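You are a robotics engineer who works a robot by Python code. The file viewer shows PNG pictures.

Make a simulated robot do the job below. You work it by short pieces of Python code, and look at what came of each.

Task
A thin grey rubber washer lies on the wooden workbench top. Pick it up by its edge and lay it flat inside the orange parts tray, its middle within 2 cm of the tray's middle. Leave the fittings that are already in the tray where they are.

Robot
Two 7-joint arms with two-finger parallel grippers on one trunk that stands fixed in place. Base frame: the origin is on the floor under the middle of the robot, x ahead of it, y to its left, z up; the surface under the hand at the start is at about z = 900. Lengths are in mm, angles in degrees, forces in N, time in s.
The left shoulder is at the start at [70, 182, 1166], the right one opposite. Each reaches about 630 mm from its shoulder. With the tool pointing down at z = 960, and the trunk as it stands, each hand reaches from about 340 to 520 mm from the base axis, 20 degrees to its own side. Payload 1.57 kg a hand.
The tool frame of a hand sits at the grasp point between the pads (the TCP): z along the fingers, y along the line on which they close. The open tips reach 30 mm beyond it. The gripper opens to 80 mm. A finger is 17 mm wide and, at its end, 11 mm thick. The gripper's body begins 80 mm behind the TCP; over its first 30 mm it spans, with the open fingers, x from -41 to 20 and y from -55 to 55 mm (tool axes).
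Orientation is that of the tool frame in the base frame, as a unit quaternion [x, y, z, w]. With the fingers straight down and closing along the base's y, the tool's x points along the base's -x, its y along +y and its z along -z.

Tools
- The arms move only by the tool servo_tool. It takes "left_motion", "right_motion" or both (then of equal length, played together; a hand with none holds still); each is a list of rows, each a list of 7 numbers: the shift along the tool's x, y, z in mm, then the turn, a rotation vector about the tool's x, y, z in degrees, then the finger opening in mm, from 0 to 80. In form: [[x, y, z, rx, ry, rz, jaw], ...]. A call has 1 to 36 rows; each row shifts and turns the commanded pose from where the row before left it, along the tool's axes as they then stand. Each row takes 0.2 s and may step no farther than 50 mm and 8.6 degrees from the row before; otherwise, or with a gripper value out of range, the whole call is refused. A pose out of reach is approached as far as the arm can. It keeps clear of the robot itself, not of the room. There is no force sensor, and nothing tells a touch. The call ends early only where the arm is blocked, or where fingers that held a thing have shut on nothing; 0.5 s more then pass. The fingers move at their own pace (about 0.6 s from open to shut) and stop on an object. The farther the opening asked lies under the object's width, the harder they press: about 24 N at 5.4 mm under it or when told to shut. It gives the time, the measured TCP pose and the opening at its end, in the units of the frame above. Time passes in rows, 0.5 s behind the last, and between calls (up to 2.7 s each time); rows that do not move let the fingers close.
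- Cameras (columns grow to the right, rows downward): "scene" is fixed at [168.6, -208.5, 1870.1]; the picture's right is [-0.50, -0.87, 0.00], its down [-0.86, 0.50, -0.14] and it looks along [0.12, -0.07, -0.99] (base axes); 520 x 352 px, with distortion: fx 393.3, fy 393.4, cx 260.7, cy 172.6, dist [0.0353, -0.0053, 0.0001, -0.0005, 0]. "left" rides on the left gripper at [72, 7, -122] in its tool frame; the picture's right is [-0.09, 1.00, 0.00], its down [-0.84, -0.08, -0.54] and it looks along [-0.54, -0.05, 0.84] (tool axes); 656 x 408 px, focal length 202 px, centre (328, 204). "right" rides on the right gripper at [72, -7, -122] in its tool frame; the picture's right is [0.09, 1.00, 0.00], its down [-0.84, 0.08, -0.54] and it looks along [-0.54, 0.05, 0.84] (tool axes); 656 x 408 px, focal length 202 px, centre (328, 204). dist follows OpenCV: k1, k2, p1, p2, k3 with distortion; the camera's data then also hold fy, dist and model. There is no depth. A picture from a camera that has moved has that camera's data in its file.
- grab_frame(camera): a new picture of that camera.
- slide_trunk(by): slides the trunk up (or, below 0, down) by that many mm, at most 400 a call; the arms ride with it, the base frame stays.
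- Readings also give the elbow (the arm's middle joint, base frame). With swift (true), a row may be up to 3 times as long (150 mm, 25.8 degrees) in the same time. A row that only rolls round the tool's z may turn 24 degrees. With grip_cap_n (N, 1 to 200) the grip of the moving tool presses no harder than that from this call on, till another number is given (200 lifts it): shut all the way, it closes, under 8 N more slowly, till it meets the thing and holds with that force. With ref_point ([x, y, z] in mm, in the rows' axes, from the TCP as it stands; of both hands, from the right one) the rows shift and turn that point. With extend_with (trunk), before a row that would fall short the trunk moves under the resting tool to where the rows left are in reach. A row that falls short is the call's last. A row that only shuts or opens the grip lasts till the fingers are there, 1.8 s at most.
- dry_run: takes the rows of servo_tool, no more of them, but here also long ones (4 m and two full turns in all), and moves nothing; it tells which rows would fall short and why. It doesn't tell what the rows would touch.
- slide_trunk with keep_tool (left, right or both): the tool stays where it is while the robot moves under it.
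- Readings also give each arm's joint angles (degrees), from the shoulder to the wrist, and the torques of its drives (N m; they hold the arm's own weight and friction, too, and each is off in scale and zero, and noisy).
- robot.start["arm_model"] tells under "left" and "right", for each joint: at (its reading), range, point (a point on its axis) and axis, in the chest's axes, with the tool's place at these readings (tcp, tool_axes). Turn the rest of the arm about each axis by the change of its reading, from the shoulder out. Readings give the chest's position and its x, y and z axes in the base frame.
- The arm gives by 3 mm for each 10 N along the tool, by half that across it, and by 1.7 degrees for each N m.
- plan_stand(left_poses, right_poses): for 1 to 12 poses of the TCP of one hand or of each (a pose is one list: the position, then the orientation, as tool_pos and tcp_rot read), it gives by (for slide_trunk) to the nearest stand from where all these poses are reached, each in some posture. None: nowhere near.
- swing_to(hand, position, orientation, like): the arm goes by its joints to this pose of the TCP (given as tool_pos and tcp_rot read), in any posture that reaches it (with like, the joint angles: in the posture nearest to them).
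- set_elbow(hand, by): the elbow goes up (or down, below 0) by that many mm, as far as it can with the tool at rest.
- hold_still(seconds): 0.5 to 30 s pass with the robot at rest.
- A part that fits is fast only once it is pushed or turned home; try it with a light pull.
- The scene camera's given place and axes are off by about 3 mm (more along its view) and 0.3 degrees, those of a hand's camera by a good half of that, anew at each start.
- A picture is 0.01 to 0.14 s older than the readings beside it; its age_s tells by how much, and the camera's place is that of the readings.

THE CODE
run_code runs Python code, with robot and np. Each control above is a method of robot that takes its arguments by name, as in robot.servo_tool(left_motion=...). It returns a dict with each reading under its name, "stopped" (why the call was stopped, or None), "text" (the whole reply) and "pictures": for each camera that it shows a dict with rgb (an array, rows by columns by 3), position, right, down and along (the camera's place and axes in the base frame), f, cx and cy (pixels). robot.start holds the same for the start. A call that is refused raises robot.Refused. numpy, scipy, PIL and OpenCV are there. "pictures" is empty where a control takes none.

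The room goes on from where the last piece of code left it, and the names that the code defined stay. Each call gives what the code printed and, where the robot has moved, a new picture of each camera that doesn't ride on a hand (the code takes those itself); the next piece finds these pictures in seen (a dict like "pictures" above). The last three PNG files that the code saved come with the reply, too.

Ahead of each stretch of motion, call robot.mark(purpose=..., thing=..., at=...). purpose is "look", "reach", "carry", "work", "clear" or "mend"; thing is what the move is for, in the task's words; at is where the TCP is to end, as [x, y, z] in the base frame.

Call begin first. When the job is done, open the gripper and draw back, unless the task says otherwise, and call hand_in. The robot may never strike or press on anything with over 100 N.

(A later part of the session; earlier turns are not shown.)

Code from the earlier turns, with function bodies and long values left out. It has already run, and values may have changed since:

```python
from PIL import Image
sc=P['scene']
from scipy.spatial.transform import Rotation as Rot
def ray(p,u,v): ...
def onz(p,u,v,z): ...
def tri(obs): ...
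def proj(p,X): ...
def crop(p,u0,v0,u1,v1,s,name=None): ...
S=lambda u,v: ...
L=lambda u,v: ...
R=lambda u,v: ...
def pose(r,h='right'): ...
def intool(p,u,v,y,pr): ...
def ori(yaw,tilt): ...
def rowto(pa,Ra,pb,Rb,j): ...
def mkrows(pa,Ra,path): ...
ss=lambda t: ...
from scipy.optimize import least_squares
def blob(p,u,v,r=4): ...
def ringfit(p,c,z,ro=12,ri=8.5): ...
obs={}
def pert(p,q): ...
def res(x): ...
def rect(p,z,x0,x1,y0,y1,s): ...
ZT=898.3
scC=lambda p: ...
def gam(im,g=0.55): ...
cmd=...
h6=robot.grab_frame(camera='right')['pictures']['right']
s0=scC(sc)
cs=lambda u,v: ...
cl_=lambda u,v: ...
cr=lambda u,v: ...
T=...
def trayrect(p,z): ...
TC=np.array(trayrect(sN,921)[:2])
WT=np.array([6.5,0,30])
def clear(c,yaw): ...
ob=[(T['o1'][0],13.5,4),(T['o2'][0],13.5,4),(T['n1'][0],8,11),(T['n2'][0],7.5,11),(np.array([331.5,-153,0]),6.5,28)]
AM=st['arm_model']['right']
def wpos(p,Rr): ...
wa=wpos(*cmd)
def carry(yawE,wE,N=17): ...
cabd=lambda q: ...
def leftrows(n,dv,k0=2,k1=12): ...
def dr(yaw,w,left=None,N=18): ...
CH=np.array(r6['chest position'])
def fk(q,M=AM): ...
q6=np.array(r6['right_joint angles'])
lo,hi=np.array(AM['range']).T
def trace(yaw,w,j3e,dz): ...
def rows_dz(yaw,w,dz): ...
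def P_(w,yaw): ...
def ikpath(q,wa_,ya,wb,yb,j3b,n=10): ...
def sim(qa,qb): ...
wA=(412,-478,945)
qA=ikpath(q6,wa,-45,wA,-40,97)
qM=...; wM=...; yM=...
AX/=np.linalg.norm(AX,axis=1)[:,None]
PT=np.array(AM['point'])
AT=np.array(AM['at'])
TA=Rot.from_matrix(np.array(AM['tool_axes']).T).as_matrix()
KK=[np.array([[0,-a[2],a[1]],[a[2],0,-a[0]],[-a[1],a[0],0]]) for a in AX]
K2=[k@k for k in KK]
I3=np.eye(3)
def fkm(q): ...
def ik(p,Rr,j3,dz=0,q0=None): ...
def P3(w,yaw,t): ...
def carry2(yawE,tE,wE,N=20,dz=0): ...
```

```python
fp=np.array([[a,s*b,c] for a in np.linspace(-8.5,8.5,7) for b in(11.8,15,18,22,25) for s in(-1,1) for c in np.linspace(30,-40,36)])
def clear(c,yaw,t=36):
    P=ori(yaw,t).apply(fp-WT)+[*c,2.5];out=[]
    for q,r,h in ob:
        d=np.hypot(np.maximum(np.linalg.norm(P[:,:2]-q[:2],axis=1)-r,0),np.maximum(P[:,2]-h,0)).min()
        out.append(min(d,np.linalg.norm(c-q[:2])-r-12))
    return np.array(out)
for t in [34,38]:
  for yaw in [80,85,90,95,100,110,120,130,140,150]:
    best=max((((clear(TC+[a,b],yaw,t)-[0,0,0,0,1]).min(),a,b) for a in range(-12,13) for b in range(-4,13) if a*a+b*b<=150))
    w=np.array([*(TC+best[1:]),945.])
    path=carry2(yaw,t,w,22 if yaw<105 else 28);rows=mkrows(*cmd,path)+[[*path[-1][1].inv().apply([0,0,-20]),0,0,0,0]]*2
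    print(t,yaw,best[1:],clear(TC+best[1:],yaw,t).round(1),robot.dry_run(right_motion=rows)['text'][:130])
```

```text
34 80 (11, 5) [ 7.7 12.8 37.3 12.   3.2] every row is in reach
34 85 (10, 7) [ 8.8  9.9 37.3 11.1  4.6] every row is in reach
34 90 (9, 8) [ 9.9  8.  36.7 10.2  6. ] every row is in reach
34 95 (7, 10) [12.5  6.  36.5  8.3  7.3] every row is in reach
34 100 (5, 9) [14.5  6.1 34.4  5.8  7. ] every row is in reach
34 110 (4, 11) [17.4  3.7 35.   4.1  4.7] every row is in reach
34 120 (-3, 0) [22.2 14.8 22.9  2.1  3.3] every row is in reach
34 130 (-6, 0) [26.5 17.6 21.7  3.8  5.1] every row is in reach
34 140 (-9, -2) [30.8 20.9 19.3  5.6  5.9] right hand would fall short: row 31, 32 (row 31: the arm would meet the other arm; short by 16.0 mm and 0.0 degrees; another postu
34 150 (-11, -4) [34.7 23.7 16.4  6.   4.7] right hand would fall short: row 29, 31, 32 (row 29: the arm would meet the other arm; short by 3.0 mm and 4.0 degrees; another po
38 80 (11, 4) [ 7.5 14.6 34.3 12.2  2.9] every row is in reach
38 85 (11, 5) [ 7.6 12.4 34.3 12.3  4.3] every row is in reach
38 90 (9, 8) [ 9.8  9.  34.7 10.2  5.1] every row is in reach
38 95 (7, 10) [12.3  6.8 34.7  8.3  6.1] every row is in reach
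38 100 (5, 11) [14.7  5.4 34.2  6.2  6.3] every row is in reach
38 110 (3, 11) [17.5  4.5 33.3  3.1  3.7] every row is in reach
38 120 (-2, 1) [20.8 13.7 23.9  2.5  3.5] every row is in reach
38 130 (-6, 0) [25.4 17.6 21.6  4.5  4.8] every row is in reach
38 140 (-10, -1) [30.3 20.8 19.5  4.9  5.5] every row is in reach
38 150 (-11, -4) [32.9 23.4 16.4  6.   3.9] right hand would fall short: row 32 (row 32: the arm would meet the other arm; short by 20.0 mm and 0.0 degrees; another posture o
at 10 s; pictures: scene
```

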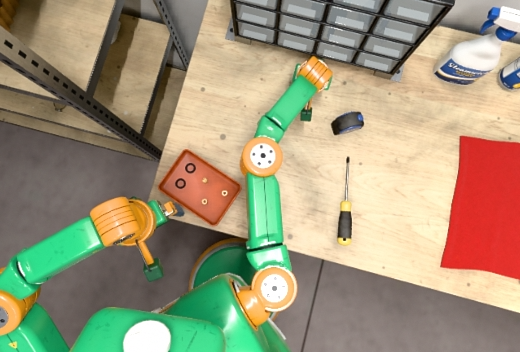

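```python
YE,TE=96,35;wE=np.array([*(TC+[6,8]),950.]);print(clear(wE[:2],YE,TE))
path=carry2(YE,TE,wE,21);rows=mkrows(*cmd,path);lr=leftrows(len(rows),(0,120,0),3,15)
print(np.linalg.norm(np.array(rows)[:,:3],axis=1).max(),np.linalg.norm(np.array(rows)[:,3:6],axis=1).max())
print('min cam z',min((p+Rr.apply([72,-7,-122]))[2] for p,Rr,_ in path))
d=robot.dry_run(right_motion=rows,left_motion=lr);print(d['text'])
if 'every row' in d['text'] and np.linalg.norm(np.array(rows)[:,3:6],axis=1).max()<8.55:
    robot.mark(purpose='carry',thing='thin grey rubber washer',at=[float(x) for x in path[-1][0]])
    r7=robot.servo_tool(right_motion=rows,left_motion=lr);print(r7['stopped'],r7['text'])
    cmd=path[-1][:2];p7,R7=pose(r7)
    print(cmd[0],(cmd[1].inv()*R7).as_rotvec(degrees=True))
    h7=robot.grab_frame(camera='right')['pictures']['right'];l7=robot.grab_frame(camera='left')['pictures']['left']
    Image.fromarray(h7['rgb']).resize((1312,816),Image.BICUBIC).save('a.png')
    gam(crop(h7,258,85,398,205,8),.8).save('b.png')
    Image.fromarray(l7['rgb']).resize((1312,816),Image.BICUBIC).save('c.png')
```

```text
[12.925  7.272 34.07   7.021  5.562]
31.397172321437406 7.664565259376707
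min cam z 1023.1656267113723
every row is in reach
None time_s: 16.3
left_tool_pos: [274.5, 74.3, 1103.6]
left_tcp_rot: [0.0, 1.0, 0.002, 0.0]
left_opening: 80.0
left_joint angles: [117.6, 29.2, -80.3, 112.4, -58.3, 101.0, -91.5]
left_joint torques: [4.63, 0.29, 2.56, -1.43, 0.01, 0.04, -0.02]
left_elbow: [246.0, 267.7, 1264.4]
right_tool_pos: [326.7, -138.5, 977.5]
right_tcp_rot: [0.708, -0.639, -0.222, -0.201]
right_opening: 23.0
right_joint angles: [127.8, -16.9, 143.3, 109.8, 71.3, 79.2, 15.6]
right_joint torques: [4.62, 0.25, -1.6, -1.2, 0.04, 0.46, 0.0]
right_elbow: [249.1, -129.0, 1284.3]
left joints allow a turn about the tool's z of: [80.0, -310.0]
right joints allow a turn about the tool's z of: [80.0, -190.0]
trunk travel left (down, up): [-804.0, 136.0]
chest position: [2.6, -0.7, 1166.7]
chest axes: [[1.0, 0.0, -0.0025], [0.0, 1.0, 0.0001], [0.0025, -0.0001, 1.0]]
[ 329.141 -139.084  978.303] [0.129 0.135 0.095]
at 16 s; pictures: scene, a.png, b.png, c.png
```

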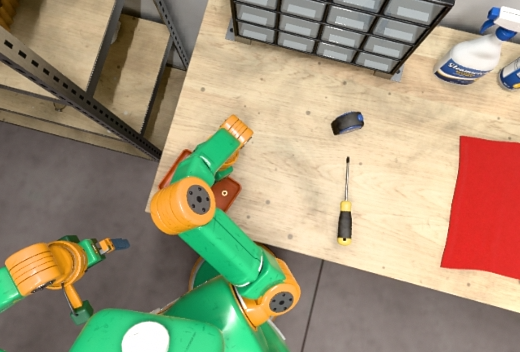

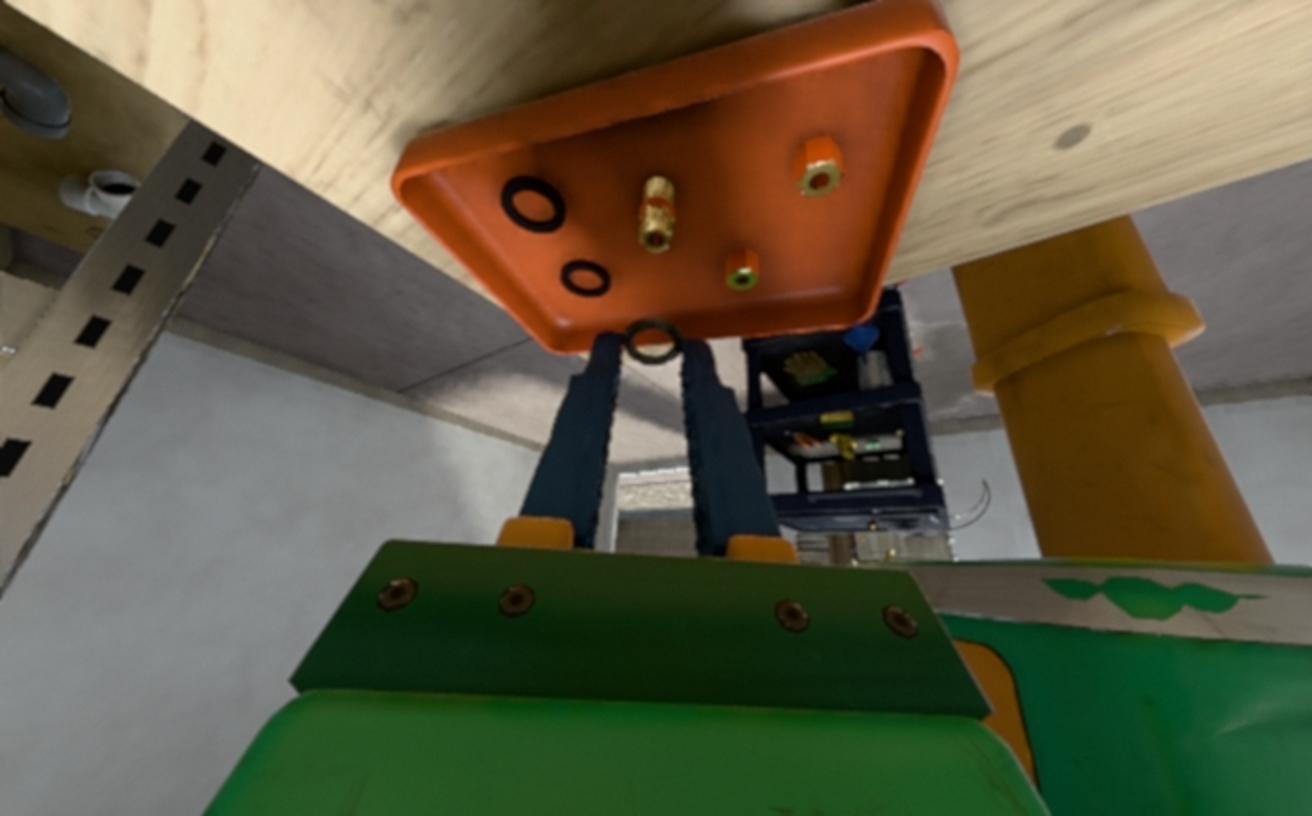

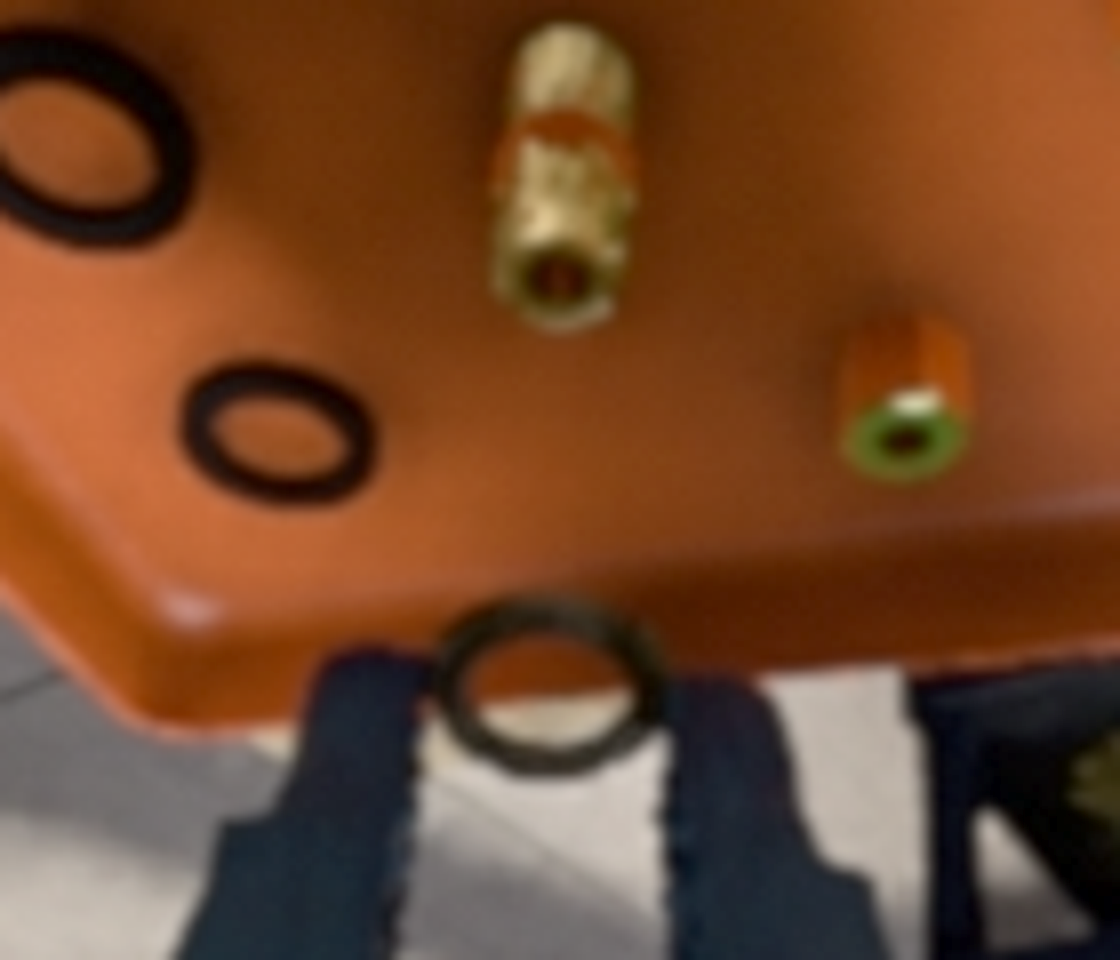

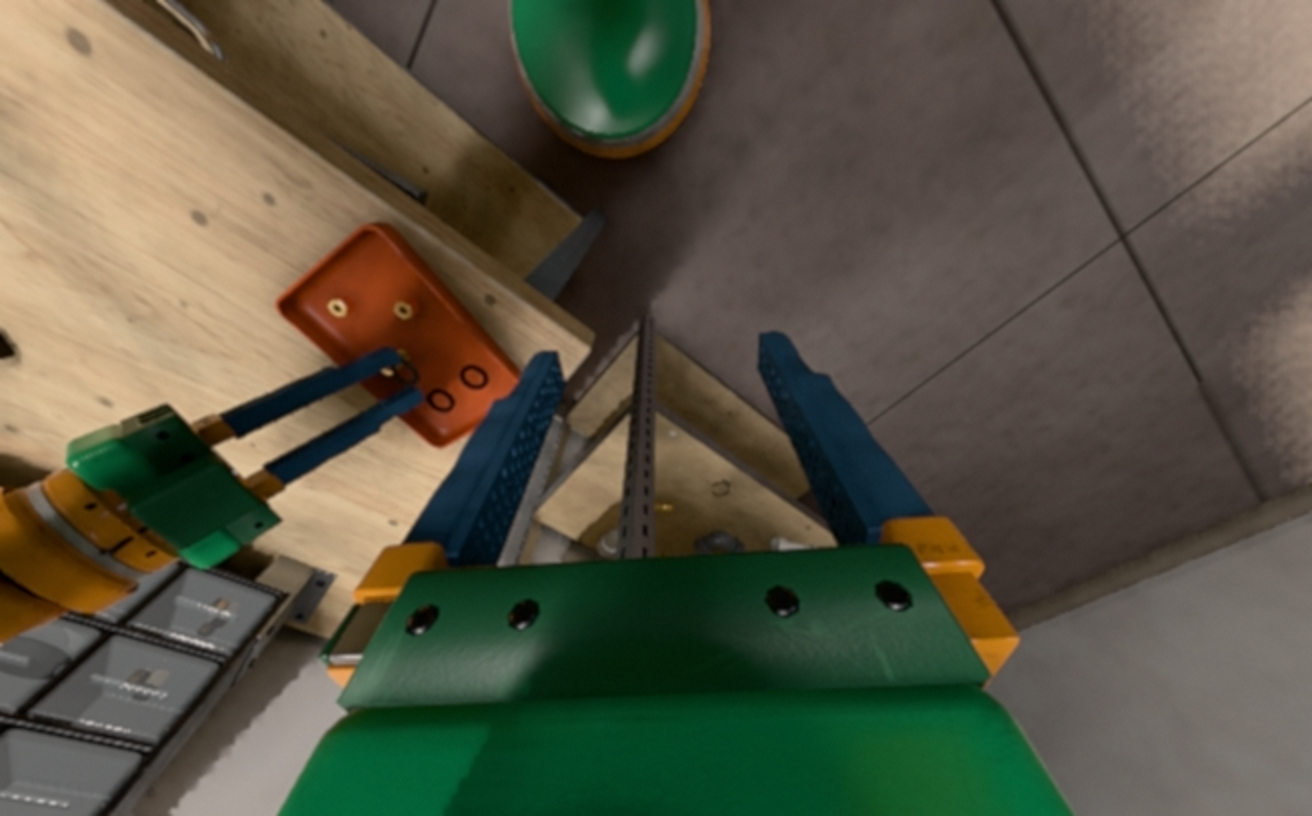

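```python
o,d=ray(h7,326.75,170.6);wh=o+d*161.3/(d@h7['along']);print('washer',wh)
o,d=ray(h7,326.6,168.25);cn=o+d*160.7/(d@h7['along']);print('corner',cn)
o,d=ray(h6,326.6,168.25);print('corner at bench contact',o+d*160.7/(d@h6['along']))
px={'o1':(266.7,102.3),'o2':(258+280/8,85+436/8),'n1':(409.8,89.7),'n2':(258+905/8,85+438/8),'ftop':(258+558/8,85+277/8)}
for k,uv in px.items(): print(k,T[k][0],onz(h7,*uv,T[k][0][2])-T[k][0])
k6=onz(s0,*obs['k6']['s'],ZT);uv6=blob(h7,536.5,68,10);print('k6',k6,onz(h7,*uv6,ZT)-k6)
sp={'o1':cs(405,281),'o2':cs(305,435),'n1':cs(747,530),'n2':cs(546,616),'ftop':cs(548,404)}
def f(x):
    c=pert(h7,np.r_[x[:3],0,0,0]);zs=dict(o1=x[3],o2=x[3],n1=x[4],n2=x[5],ftop=x[6])
    return np.concatenate([(onz(c,*px[k],zs[k])-onz(*sp[k],zs[k]))[:2] for k in px]+[(onz(c,*uv6,ZT)-k6)[:2],x[:3]*0.15])
s=least_squares(f,[0,0,0,903,911,911,927]);print(s.x,s.fun)
print(ringfit(h7,onz(h7,*px['o1'],903),903,13,9),ringfit(h7,onz(h7,*px['o2'],903),903,13,9))
off=s.x[:3];print('washer in tray frame',wh+off,(wh+off)[:2]-TC)
ob=[(onz(h7,*px[k],z-off[2])+off,r,h) for k,z,r,h in [('o1',s.x[3],13.5,4),('o2',s.x[3],13.5,4),('n1',s.x[4],8,11),('n2',s.x[5],7.5,11),('ftop',s.x[6],6.5,28)]]
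print(ob,clear((wh+off)[:2],YE,TE))
best=max((((clear(TC+[a,b],YE,TE)-[0,0,0,0,1]).min(),a,b) for a in np.arange(0,12,.5) for b in np.arange(3,13,.5) if a*a+b*b<=125));print(best,clear(TC+best[1:],YE,TE))
```

```text
washer [ 328.24  -127.219  949.479]
corner [ 328.649 -128.392  948.076]
corner at bench contact [ 417.647 -501.868  900.644]
o1 [ 378.7 -136.2  903.1] [ 2.614 -3.645  0.   ]
o2 [357.2 -97.3 903.5] [ 2.572 -3.647  0.   ]
n1 [ 281.8 -179.5  911.7] [ 2.038 -0.73   0.   ]
n2 [ 288.2 -127.6  911.5] [ 1.832 -0.212  0.   ]
ftop [ 330.8 -153.5  926.5] [ 3.291 -3.317  0.   ]
k6 [ 203.326 -200.003  898.3  ] [ 3.917 -2.209  0.   ]
[ -3.255   1.76    0.675 902.705 914.01  913.795 925.743] [ 0.049 -0.237 -0.498  0.134  0.059  0.057 -0.056 -0.033  0.551  0.178
 -0.032 -0.139 -0.488  0.264  0.101]
[ 381.05 -139.08   13.23    7.39    1.48   66.53    4.76    1.55    2.02] [ 359.64 -100.07   13.13    7.11    1.72   80.85    9.      1.31    0.76]
washer in tray frame [ 324.985 -125.459  950.154] [3.086 9.807]
[(array([ 378.328, -137.071,  902.705]), 13.5, 4), (array([356.648, -97.356, 902.705]), 13.5, 4), (array([ 281.433, -179.592,  914.01 ]), 8, 11), (array([ 287.537, -127.85 ,  913.795]), 7.5, 11), (array([ 330.652, -153.632,  925.743]), 6.5, 28)] [15.951  6.749 34.139  4.996  5.397]
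(np.float64(5.951923900213247), np.float64(5.5), np.float64(9.5)) [13.635  6.389 35.131  7.363  6.952]
at 16 s; pictures: none, as the robot has not moved
```

```python
dl=np.array([2.2,-0.3,-45]);pn=cmd[0]+dl
fr=[.1,.32,.58,.79,.91,.97,1]
path=[(cmd[0]+dl*[min(1,f*3),min(1,f*3),f],cmd[1],0) for f in fr];rows=mkrows(*cmd,path)
d=robot.dry_run(right_motion=rows);print(d['text'])
if 'every row' in d['text']:
    robot.mark(purpose='carry',thing='thin grey rubber washer',at=[float(x) for x in pn])
    r8=robot.servo_tool(right_motion=rows);print(r8['stopped'],r8['text'])
    cmd=(pn,cmd[1]);p8,R8=pose(r8);print(pn)
    h8=robot.grab_frame(camera='right')['pictures']['right'];l8=robot.grab_frame(camera='left')['pictures']['left']
    o,d=ray(h8,326.6,168.25);print('corner',o+d*160.7/(d@h8['along']))
    gam(crop(h8,258,125,398,235,8),.7).save('b.png')
    gam(crop(l8,160,130,270,230,9),.7).save('c.png')
```

```text
every row is in reach
None time_s: 18.2
left_tool_pos: [274.2, 74.6, 1103.7]
left_tcp_rot: [0.0, 1.0, 0.002, 0.0]
left_opening: 80.0
left_joint angles: [117.6, 29.2, -80.3, 112.4, -58.4, 101.0, -91.6]
left_joint torques: [4.2, 0.64, 2.78, -0.91, 0.07, 0.11, -0.02]
left_elbow: [246.0, 267.7, 1264.4]
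right_tool_pos: [329.8, -139.3, 934.8]
right_tcp_rot: [0.708, -0.639, -0.222, -0.201]
right_opening: 23.1
right_joint angles: [118.9, -14.2, 145.8, 106.5, 76.4, 74.2, 11.5]
right_joint torques: [4.43, -0.36, -1.28, -1.57, 0.13, 0.1, 0.03]
right_elbow: [266.6, -141.5, 1254.7]
right joints allow a turn about the tool's z of: [160.0, -180.0]
trunk travel left (down, up): [-804.0, 136.0]
chest position: [2.7, -0.1, 1167.7]
chest axes: [[1.0, 0.0, -0.0019], [0.0, 1.0, 0.0], [0.0019, 0.0, 1.0]]
[ 331.341 -139.384  933.303]
corner [ 328.899 -128.829  903.925]
at 18 s; pictures: scene, b.png, c.png
```

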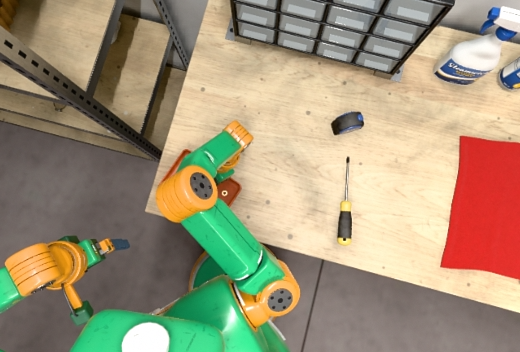

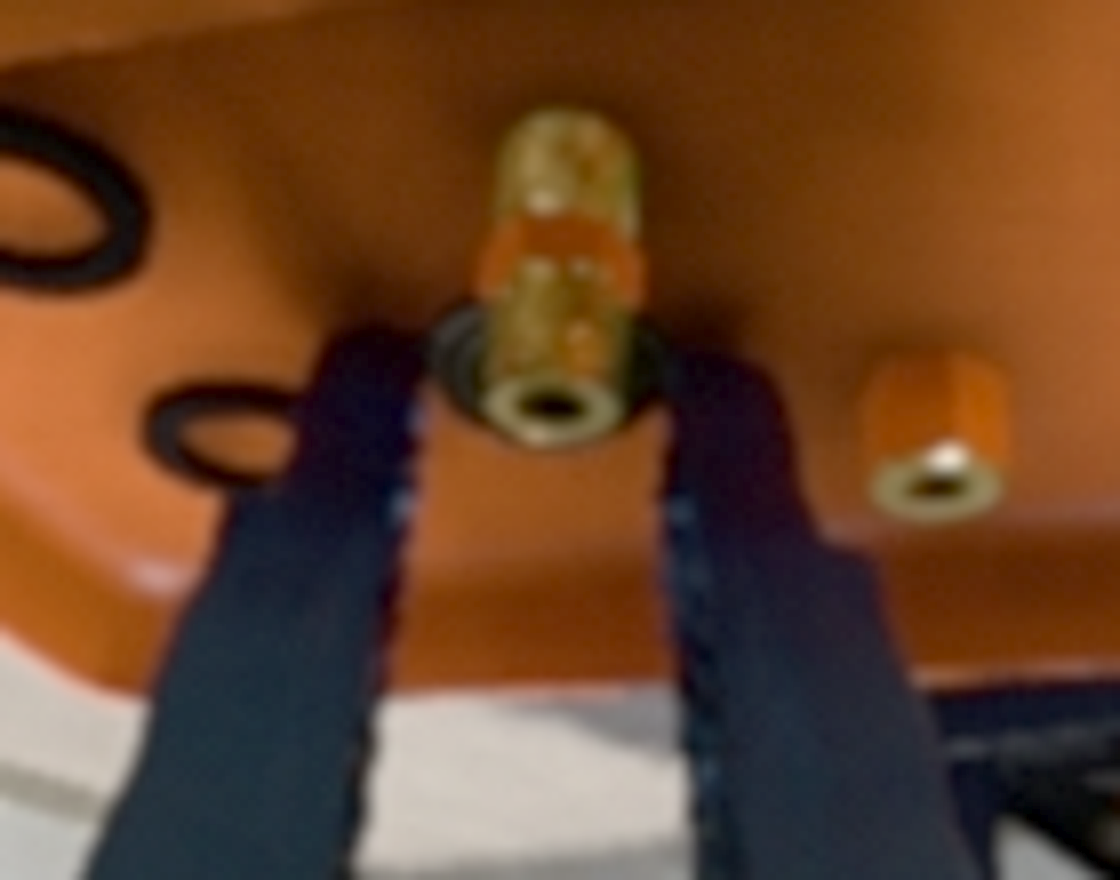

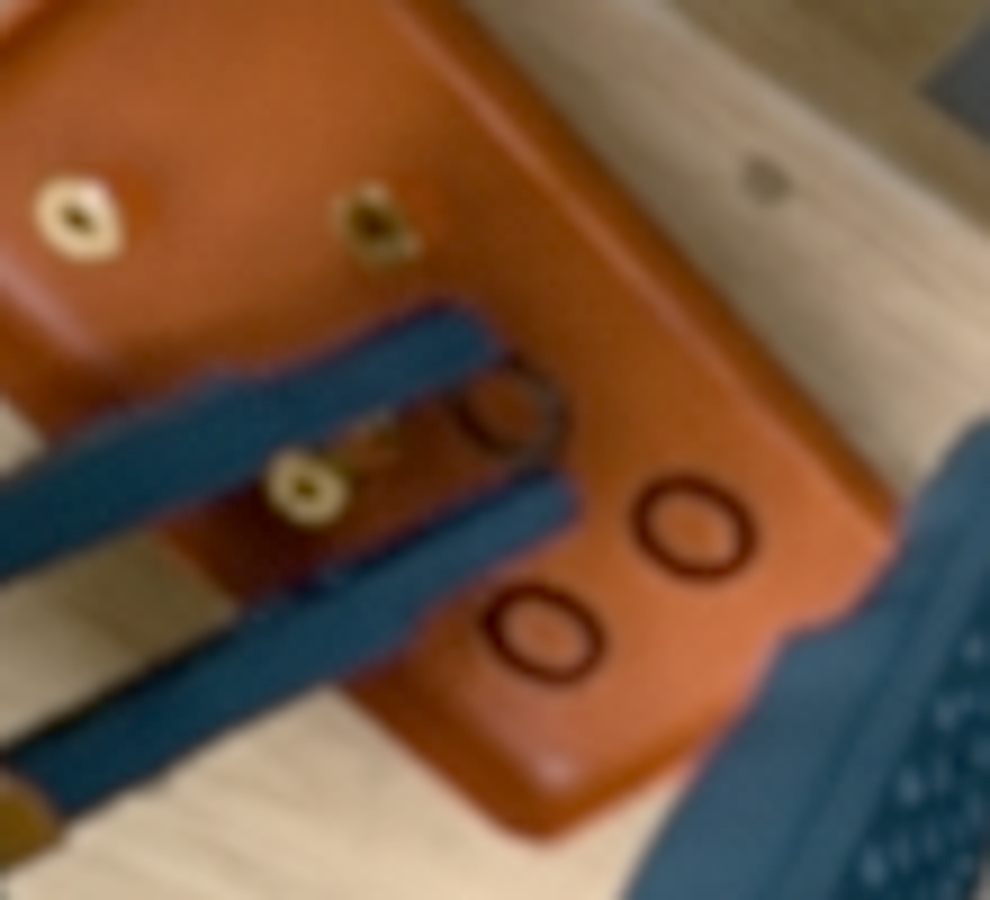

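```python
b0=cmd[0];b1=b0+[0,0,85];b2=b0+[5,-30,110];b3=b0+[20,-140,110];N=9
path=[(b0,cmd[1],29)]
for i in range(1,N+1):
    s=ss(i/N);p=(1-s)**3*b0+3*s*(1-s)**2*b1+3*s*s*(1-s)*b2+s**3*b3
    path.append((p,cmd[1],29 if i<5 else min(80,29+13*(i-4))));print((p-b0).round())
rows=mkrows(*cmd,path);rows[0]=[0,0,0,0,0,0,29]
d=robot.dry_run(right_motion=rows);print(d['text'])
if 'every row' in d['text']:
    robot.mark(purpose='clear',thing='thin grey rubber washer',at=[float(x) for x in b3])
    r9=robot.servo_tool(right_motion=rows);print(r9['stopped'],r9['text'])
    cmd=(b3,cmd[1])
    h9=robot.grab_frame(camera='right')['pictures']['right'];l9=robot.grab_frame(camera='left')['pictures']['left'];s9=robot.grab_frame(camera='scene')['pictures']['scene']
    crop(s9,150,140,250,235,10,'a.png')
    gam(crop(h9,258,95,418,205,7),.8).save('b.png')
    gam(crop(l9,130,100,280,235,7),.8).save('c.png')
```

```text
[ 0. -0.  9.]
[ 0. -2. 29.]
[ 1. -7. 55.]
[  3. -19.  78.]
[  6. -40.  94.]
[ 10. -70. 104.]
[  15. -102.  109.]
[  18. -129.  110.]
[  20. -140.  110.]
every row is in reach
None time_s: 21.0
left_tool_pos: [274.3, 74.4, 1103.8]
left_tcp_rot: [-0.001, 1.0, 0.002, 0.0]
left_opening: 80.0
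left_joint angles: [117.7, 29.3, -80.2, 112.5, -58.2, 101.1, -91.5]
left_joint torques: [4.71, -0.23, 2.53, -1.47, 0.0, 0.0, 0.03]
left_elbow: [248.6, 270.4, 1263.6]
right_tool_pos: [348.0, -278.7, 1042.7]
right_tcp_rot: [0.709, -0.638, -0.224, -0.2]
right_opening: 79.9
right_joint angles: [125.2, 10.0, 127.2, 73.0, 53.2, 99.8, 22.2]
right_joint torques: [5.34, -1.74, -1.37, -2.17, 0.13, 0.39, 0.02]
right_elbow: [252.2, -238.7, 1276.6]
right joints allow a turn about the tool's z of: [150.0, -200.0]
trunk travel left (down, up): [-804.0, 136.0]
chest position: [3.9, -1.3, 1167.0]
chest axes: [[1.0, 0.0, -0.0025], [0.0, 1.0, 0.0006], [0.0025, -0.0006, 1.0]]
at 21 s; pictures: scene, a.png, b.png, c.png
```

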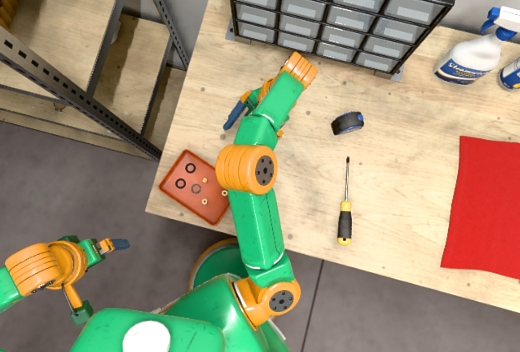

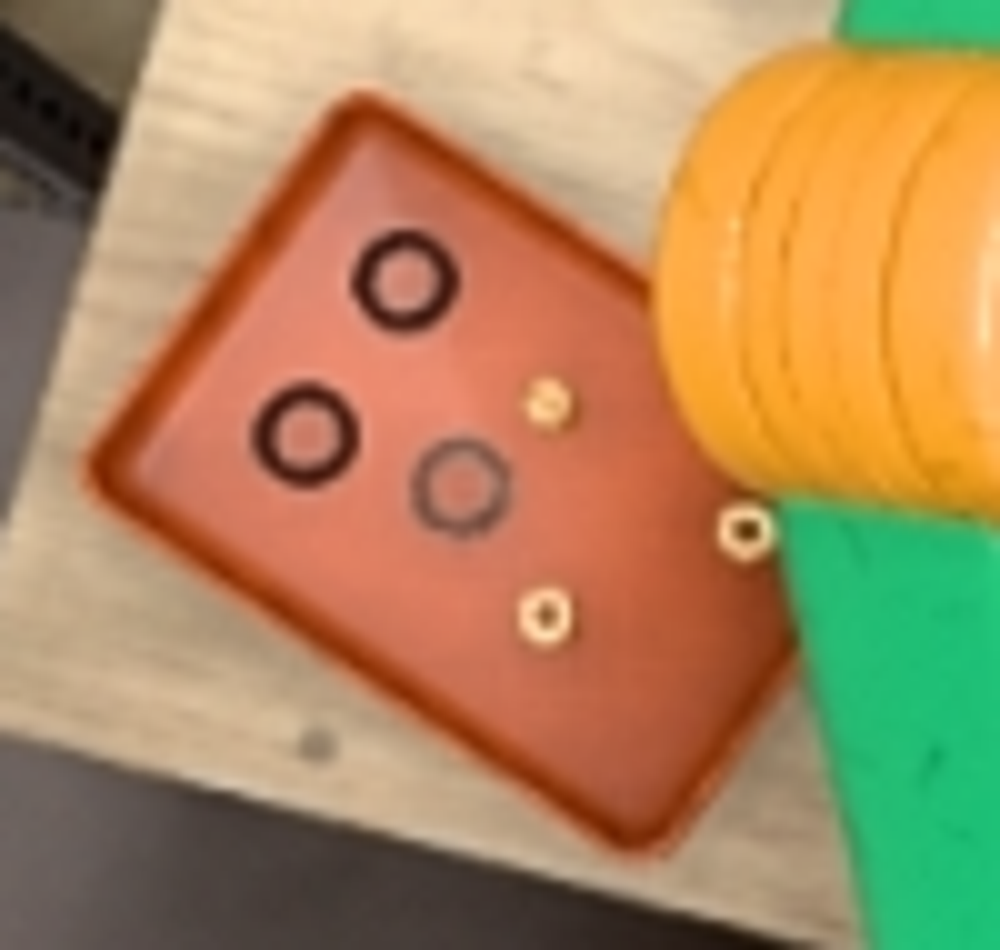

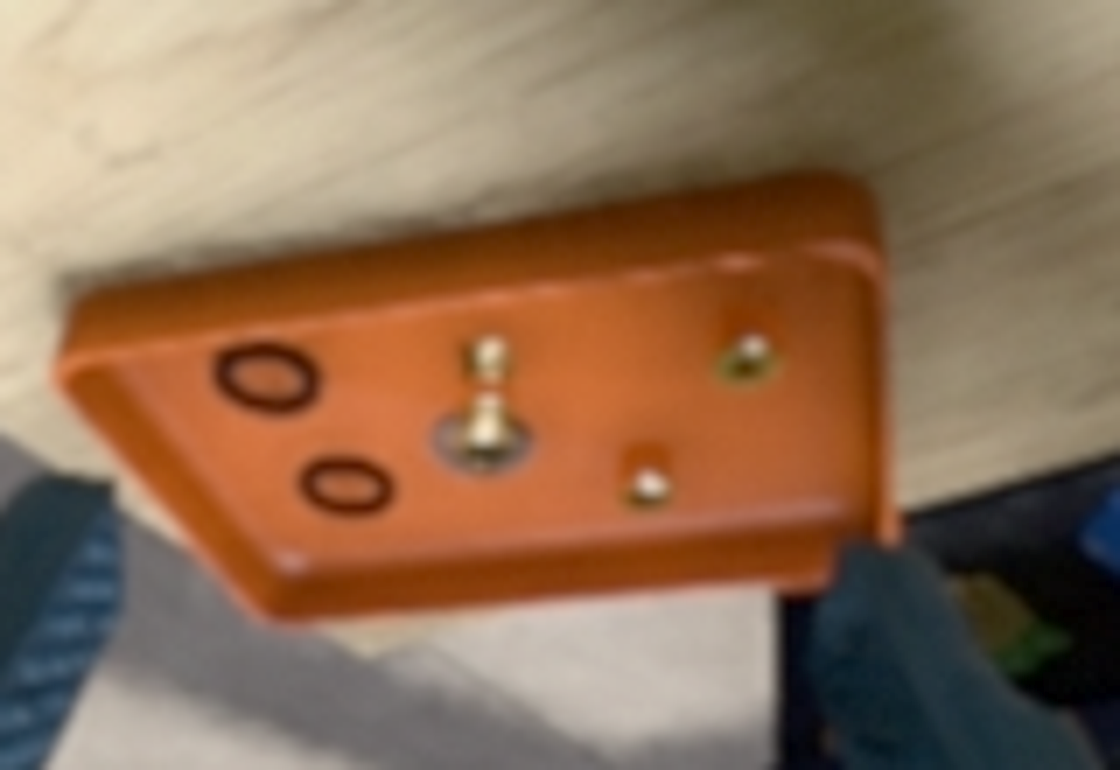

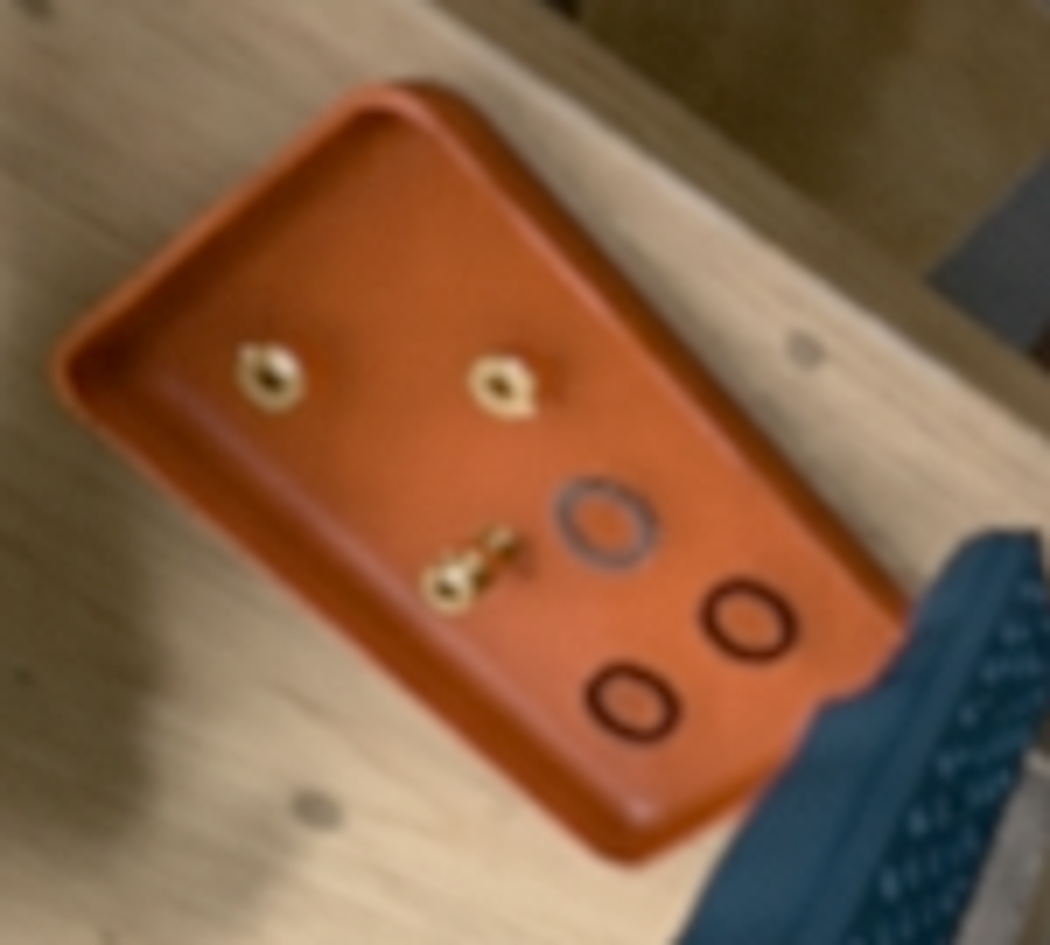

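```python
wf=onz(scC(s9),150+46.1,140+48.7,902);print(wf,wf[:2]-TC,np.linalg.norm(wf[:2]-TC))
Image.fromarray(np.hstack([sc['rgb'],s9['rgb']])).resize((1560,528)).save('a.png')
```

```text
[ 327.003 -124.123  902.   ] [ 5.105 11.144] 12.257178741256203
at 21 s; pictures: a.png
```

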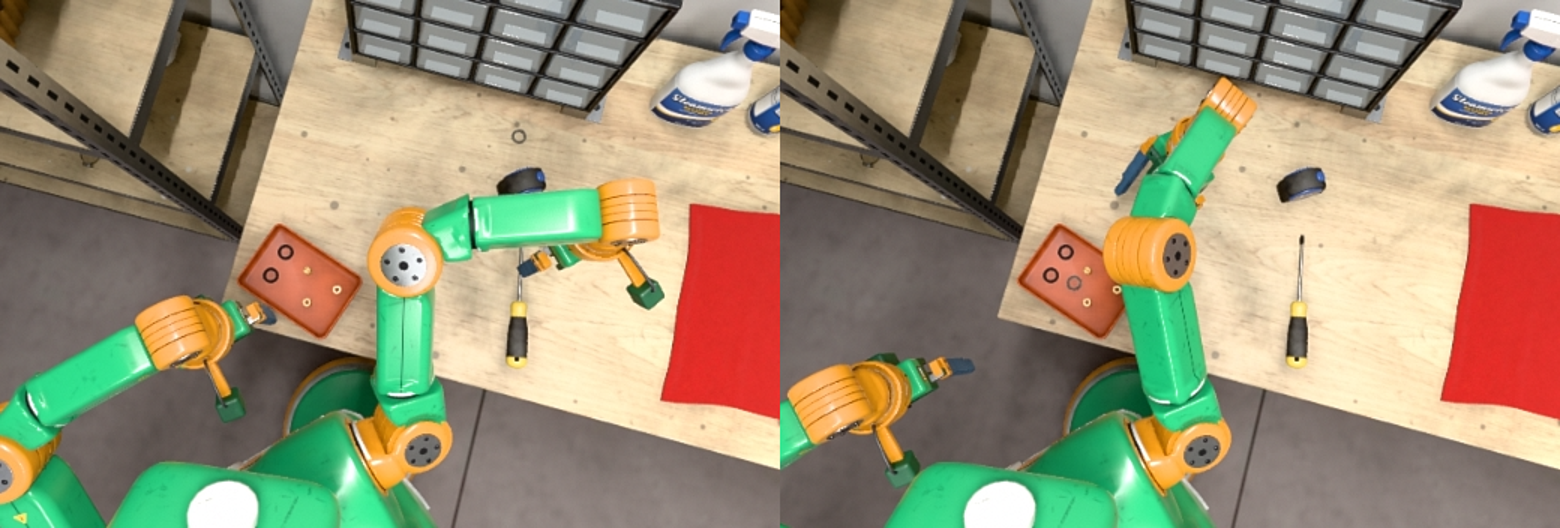

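Request:
hand_in()

```text
Handed in.
```

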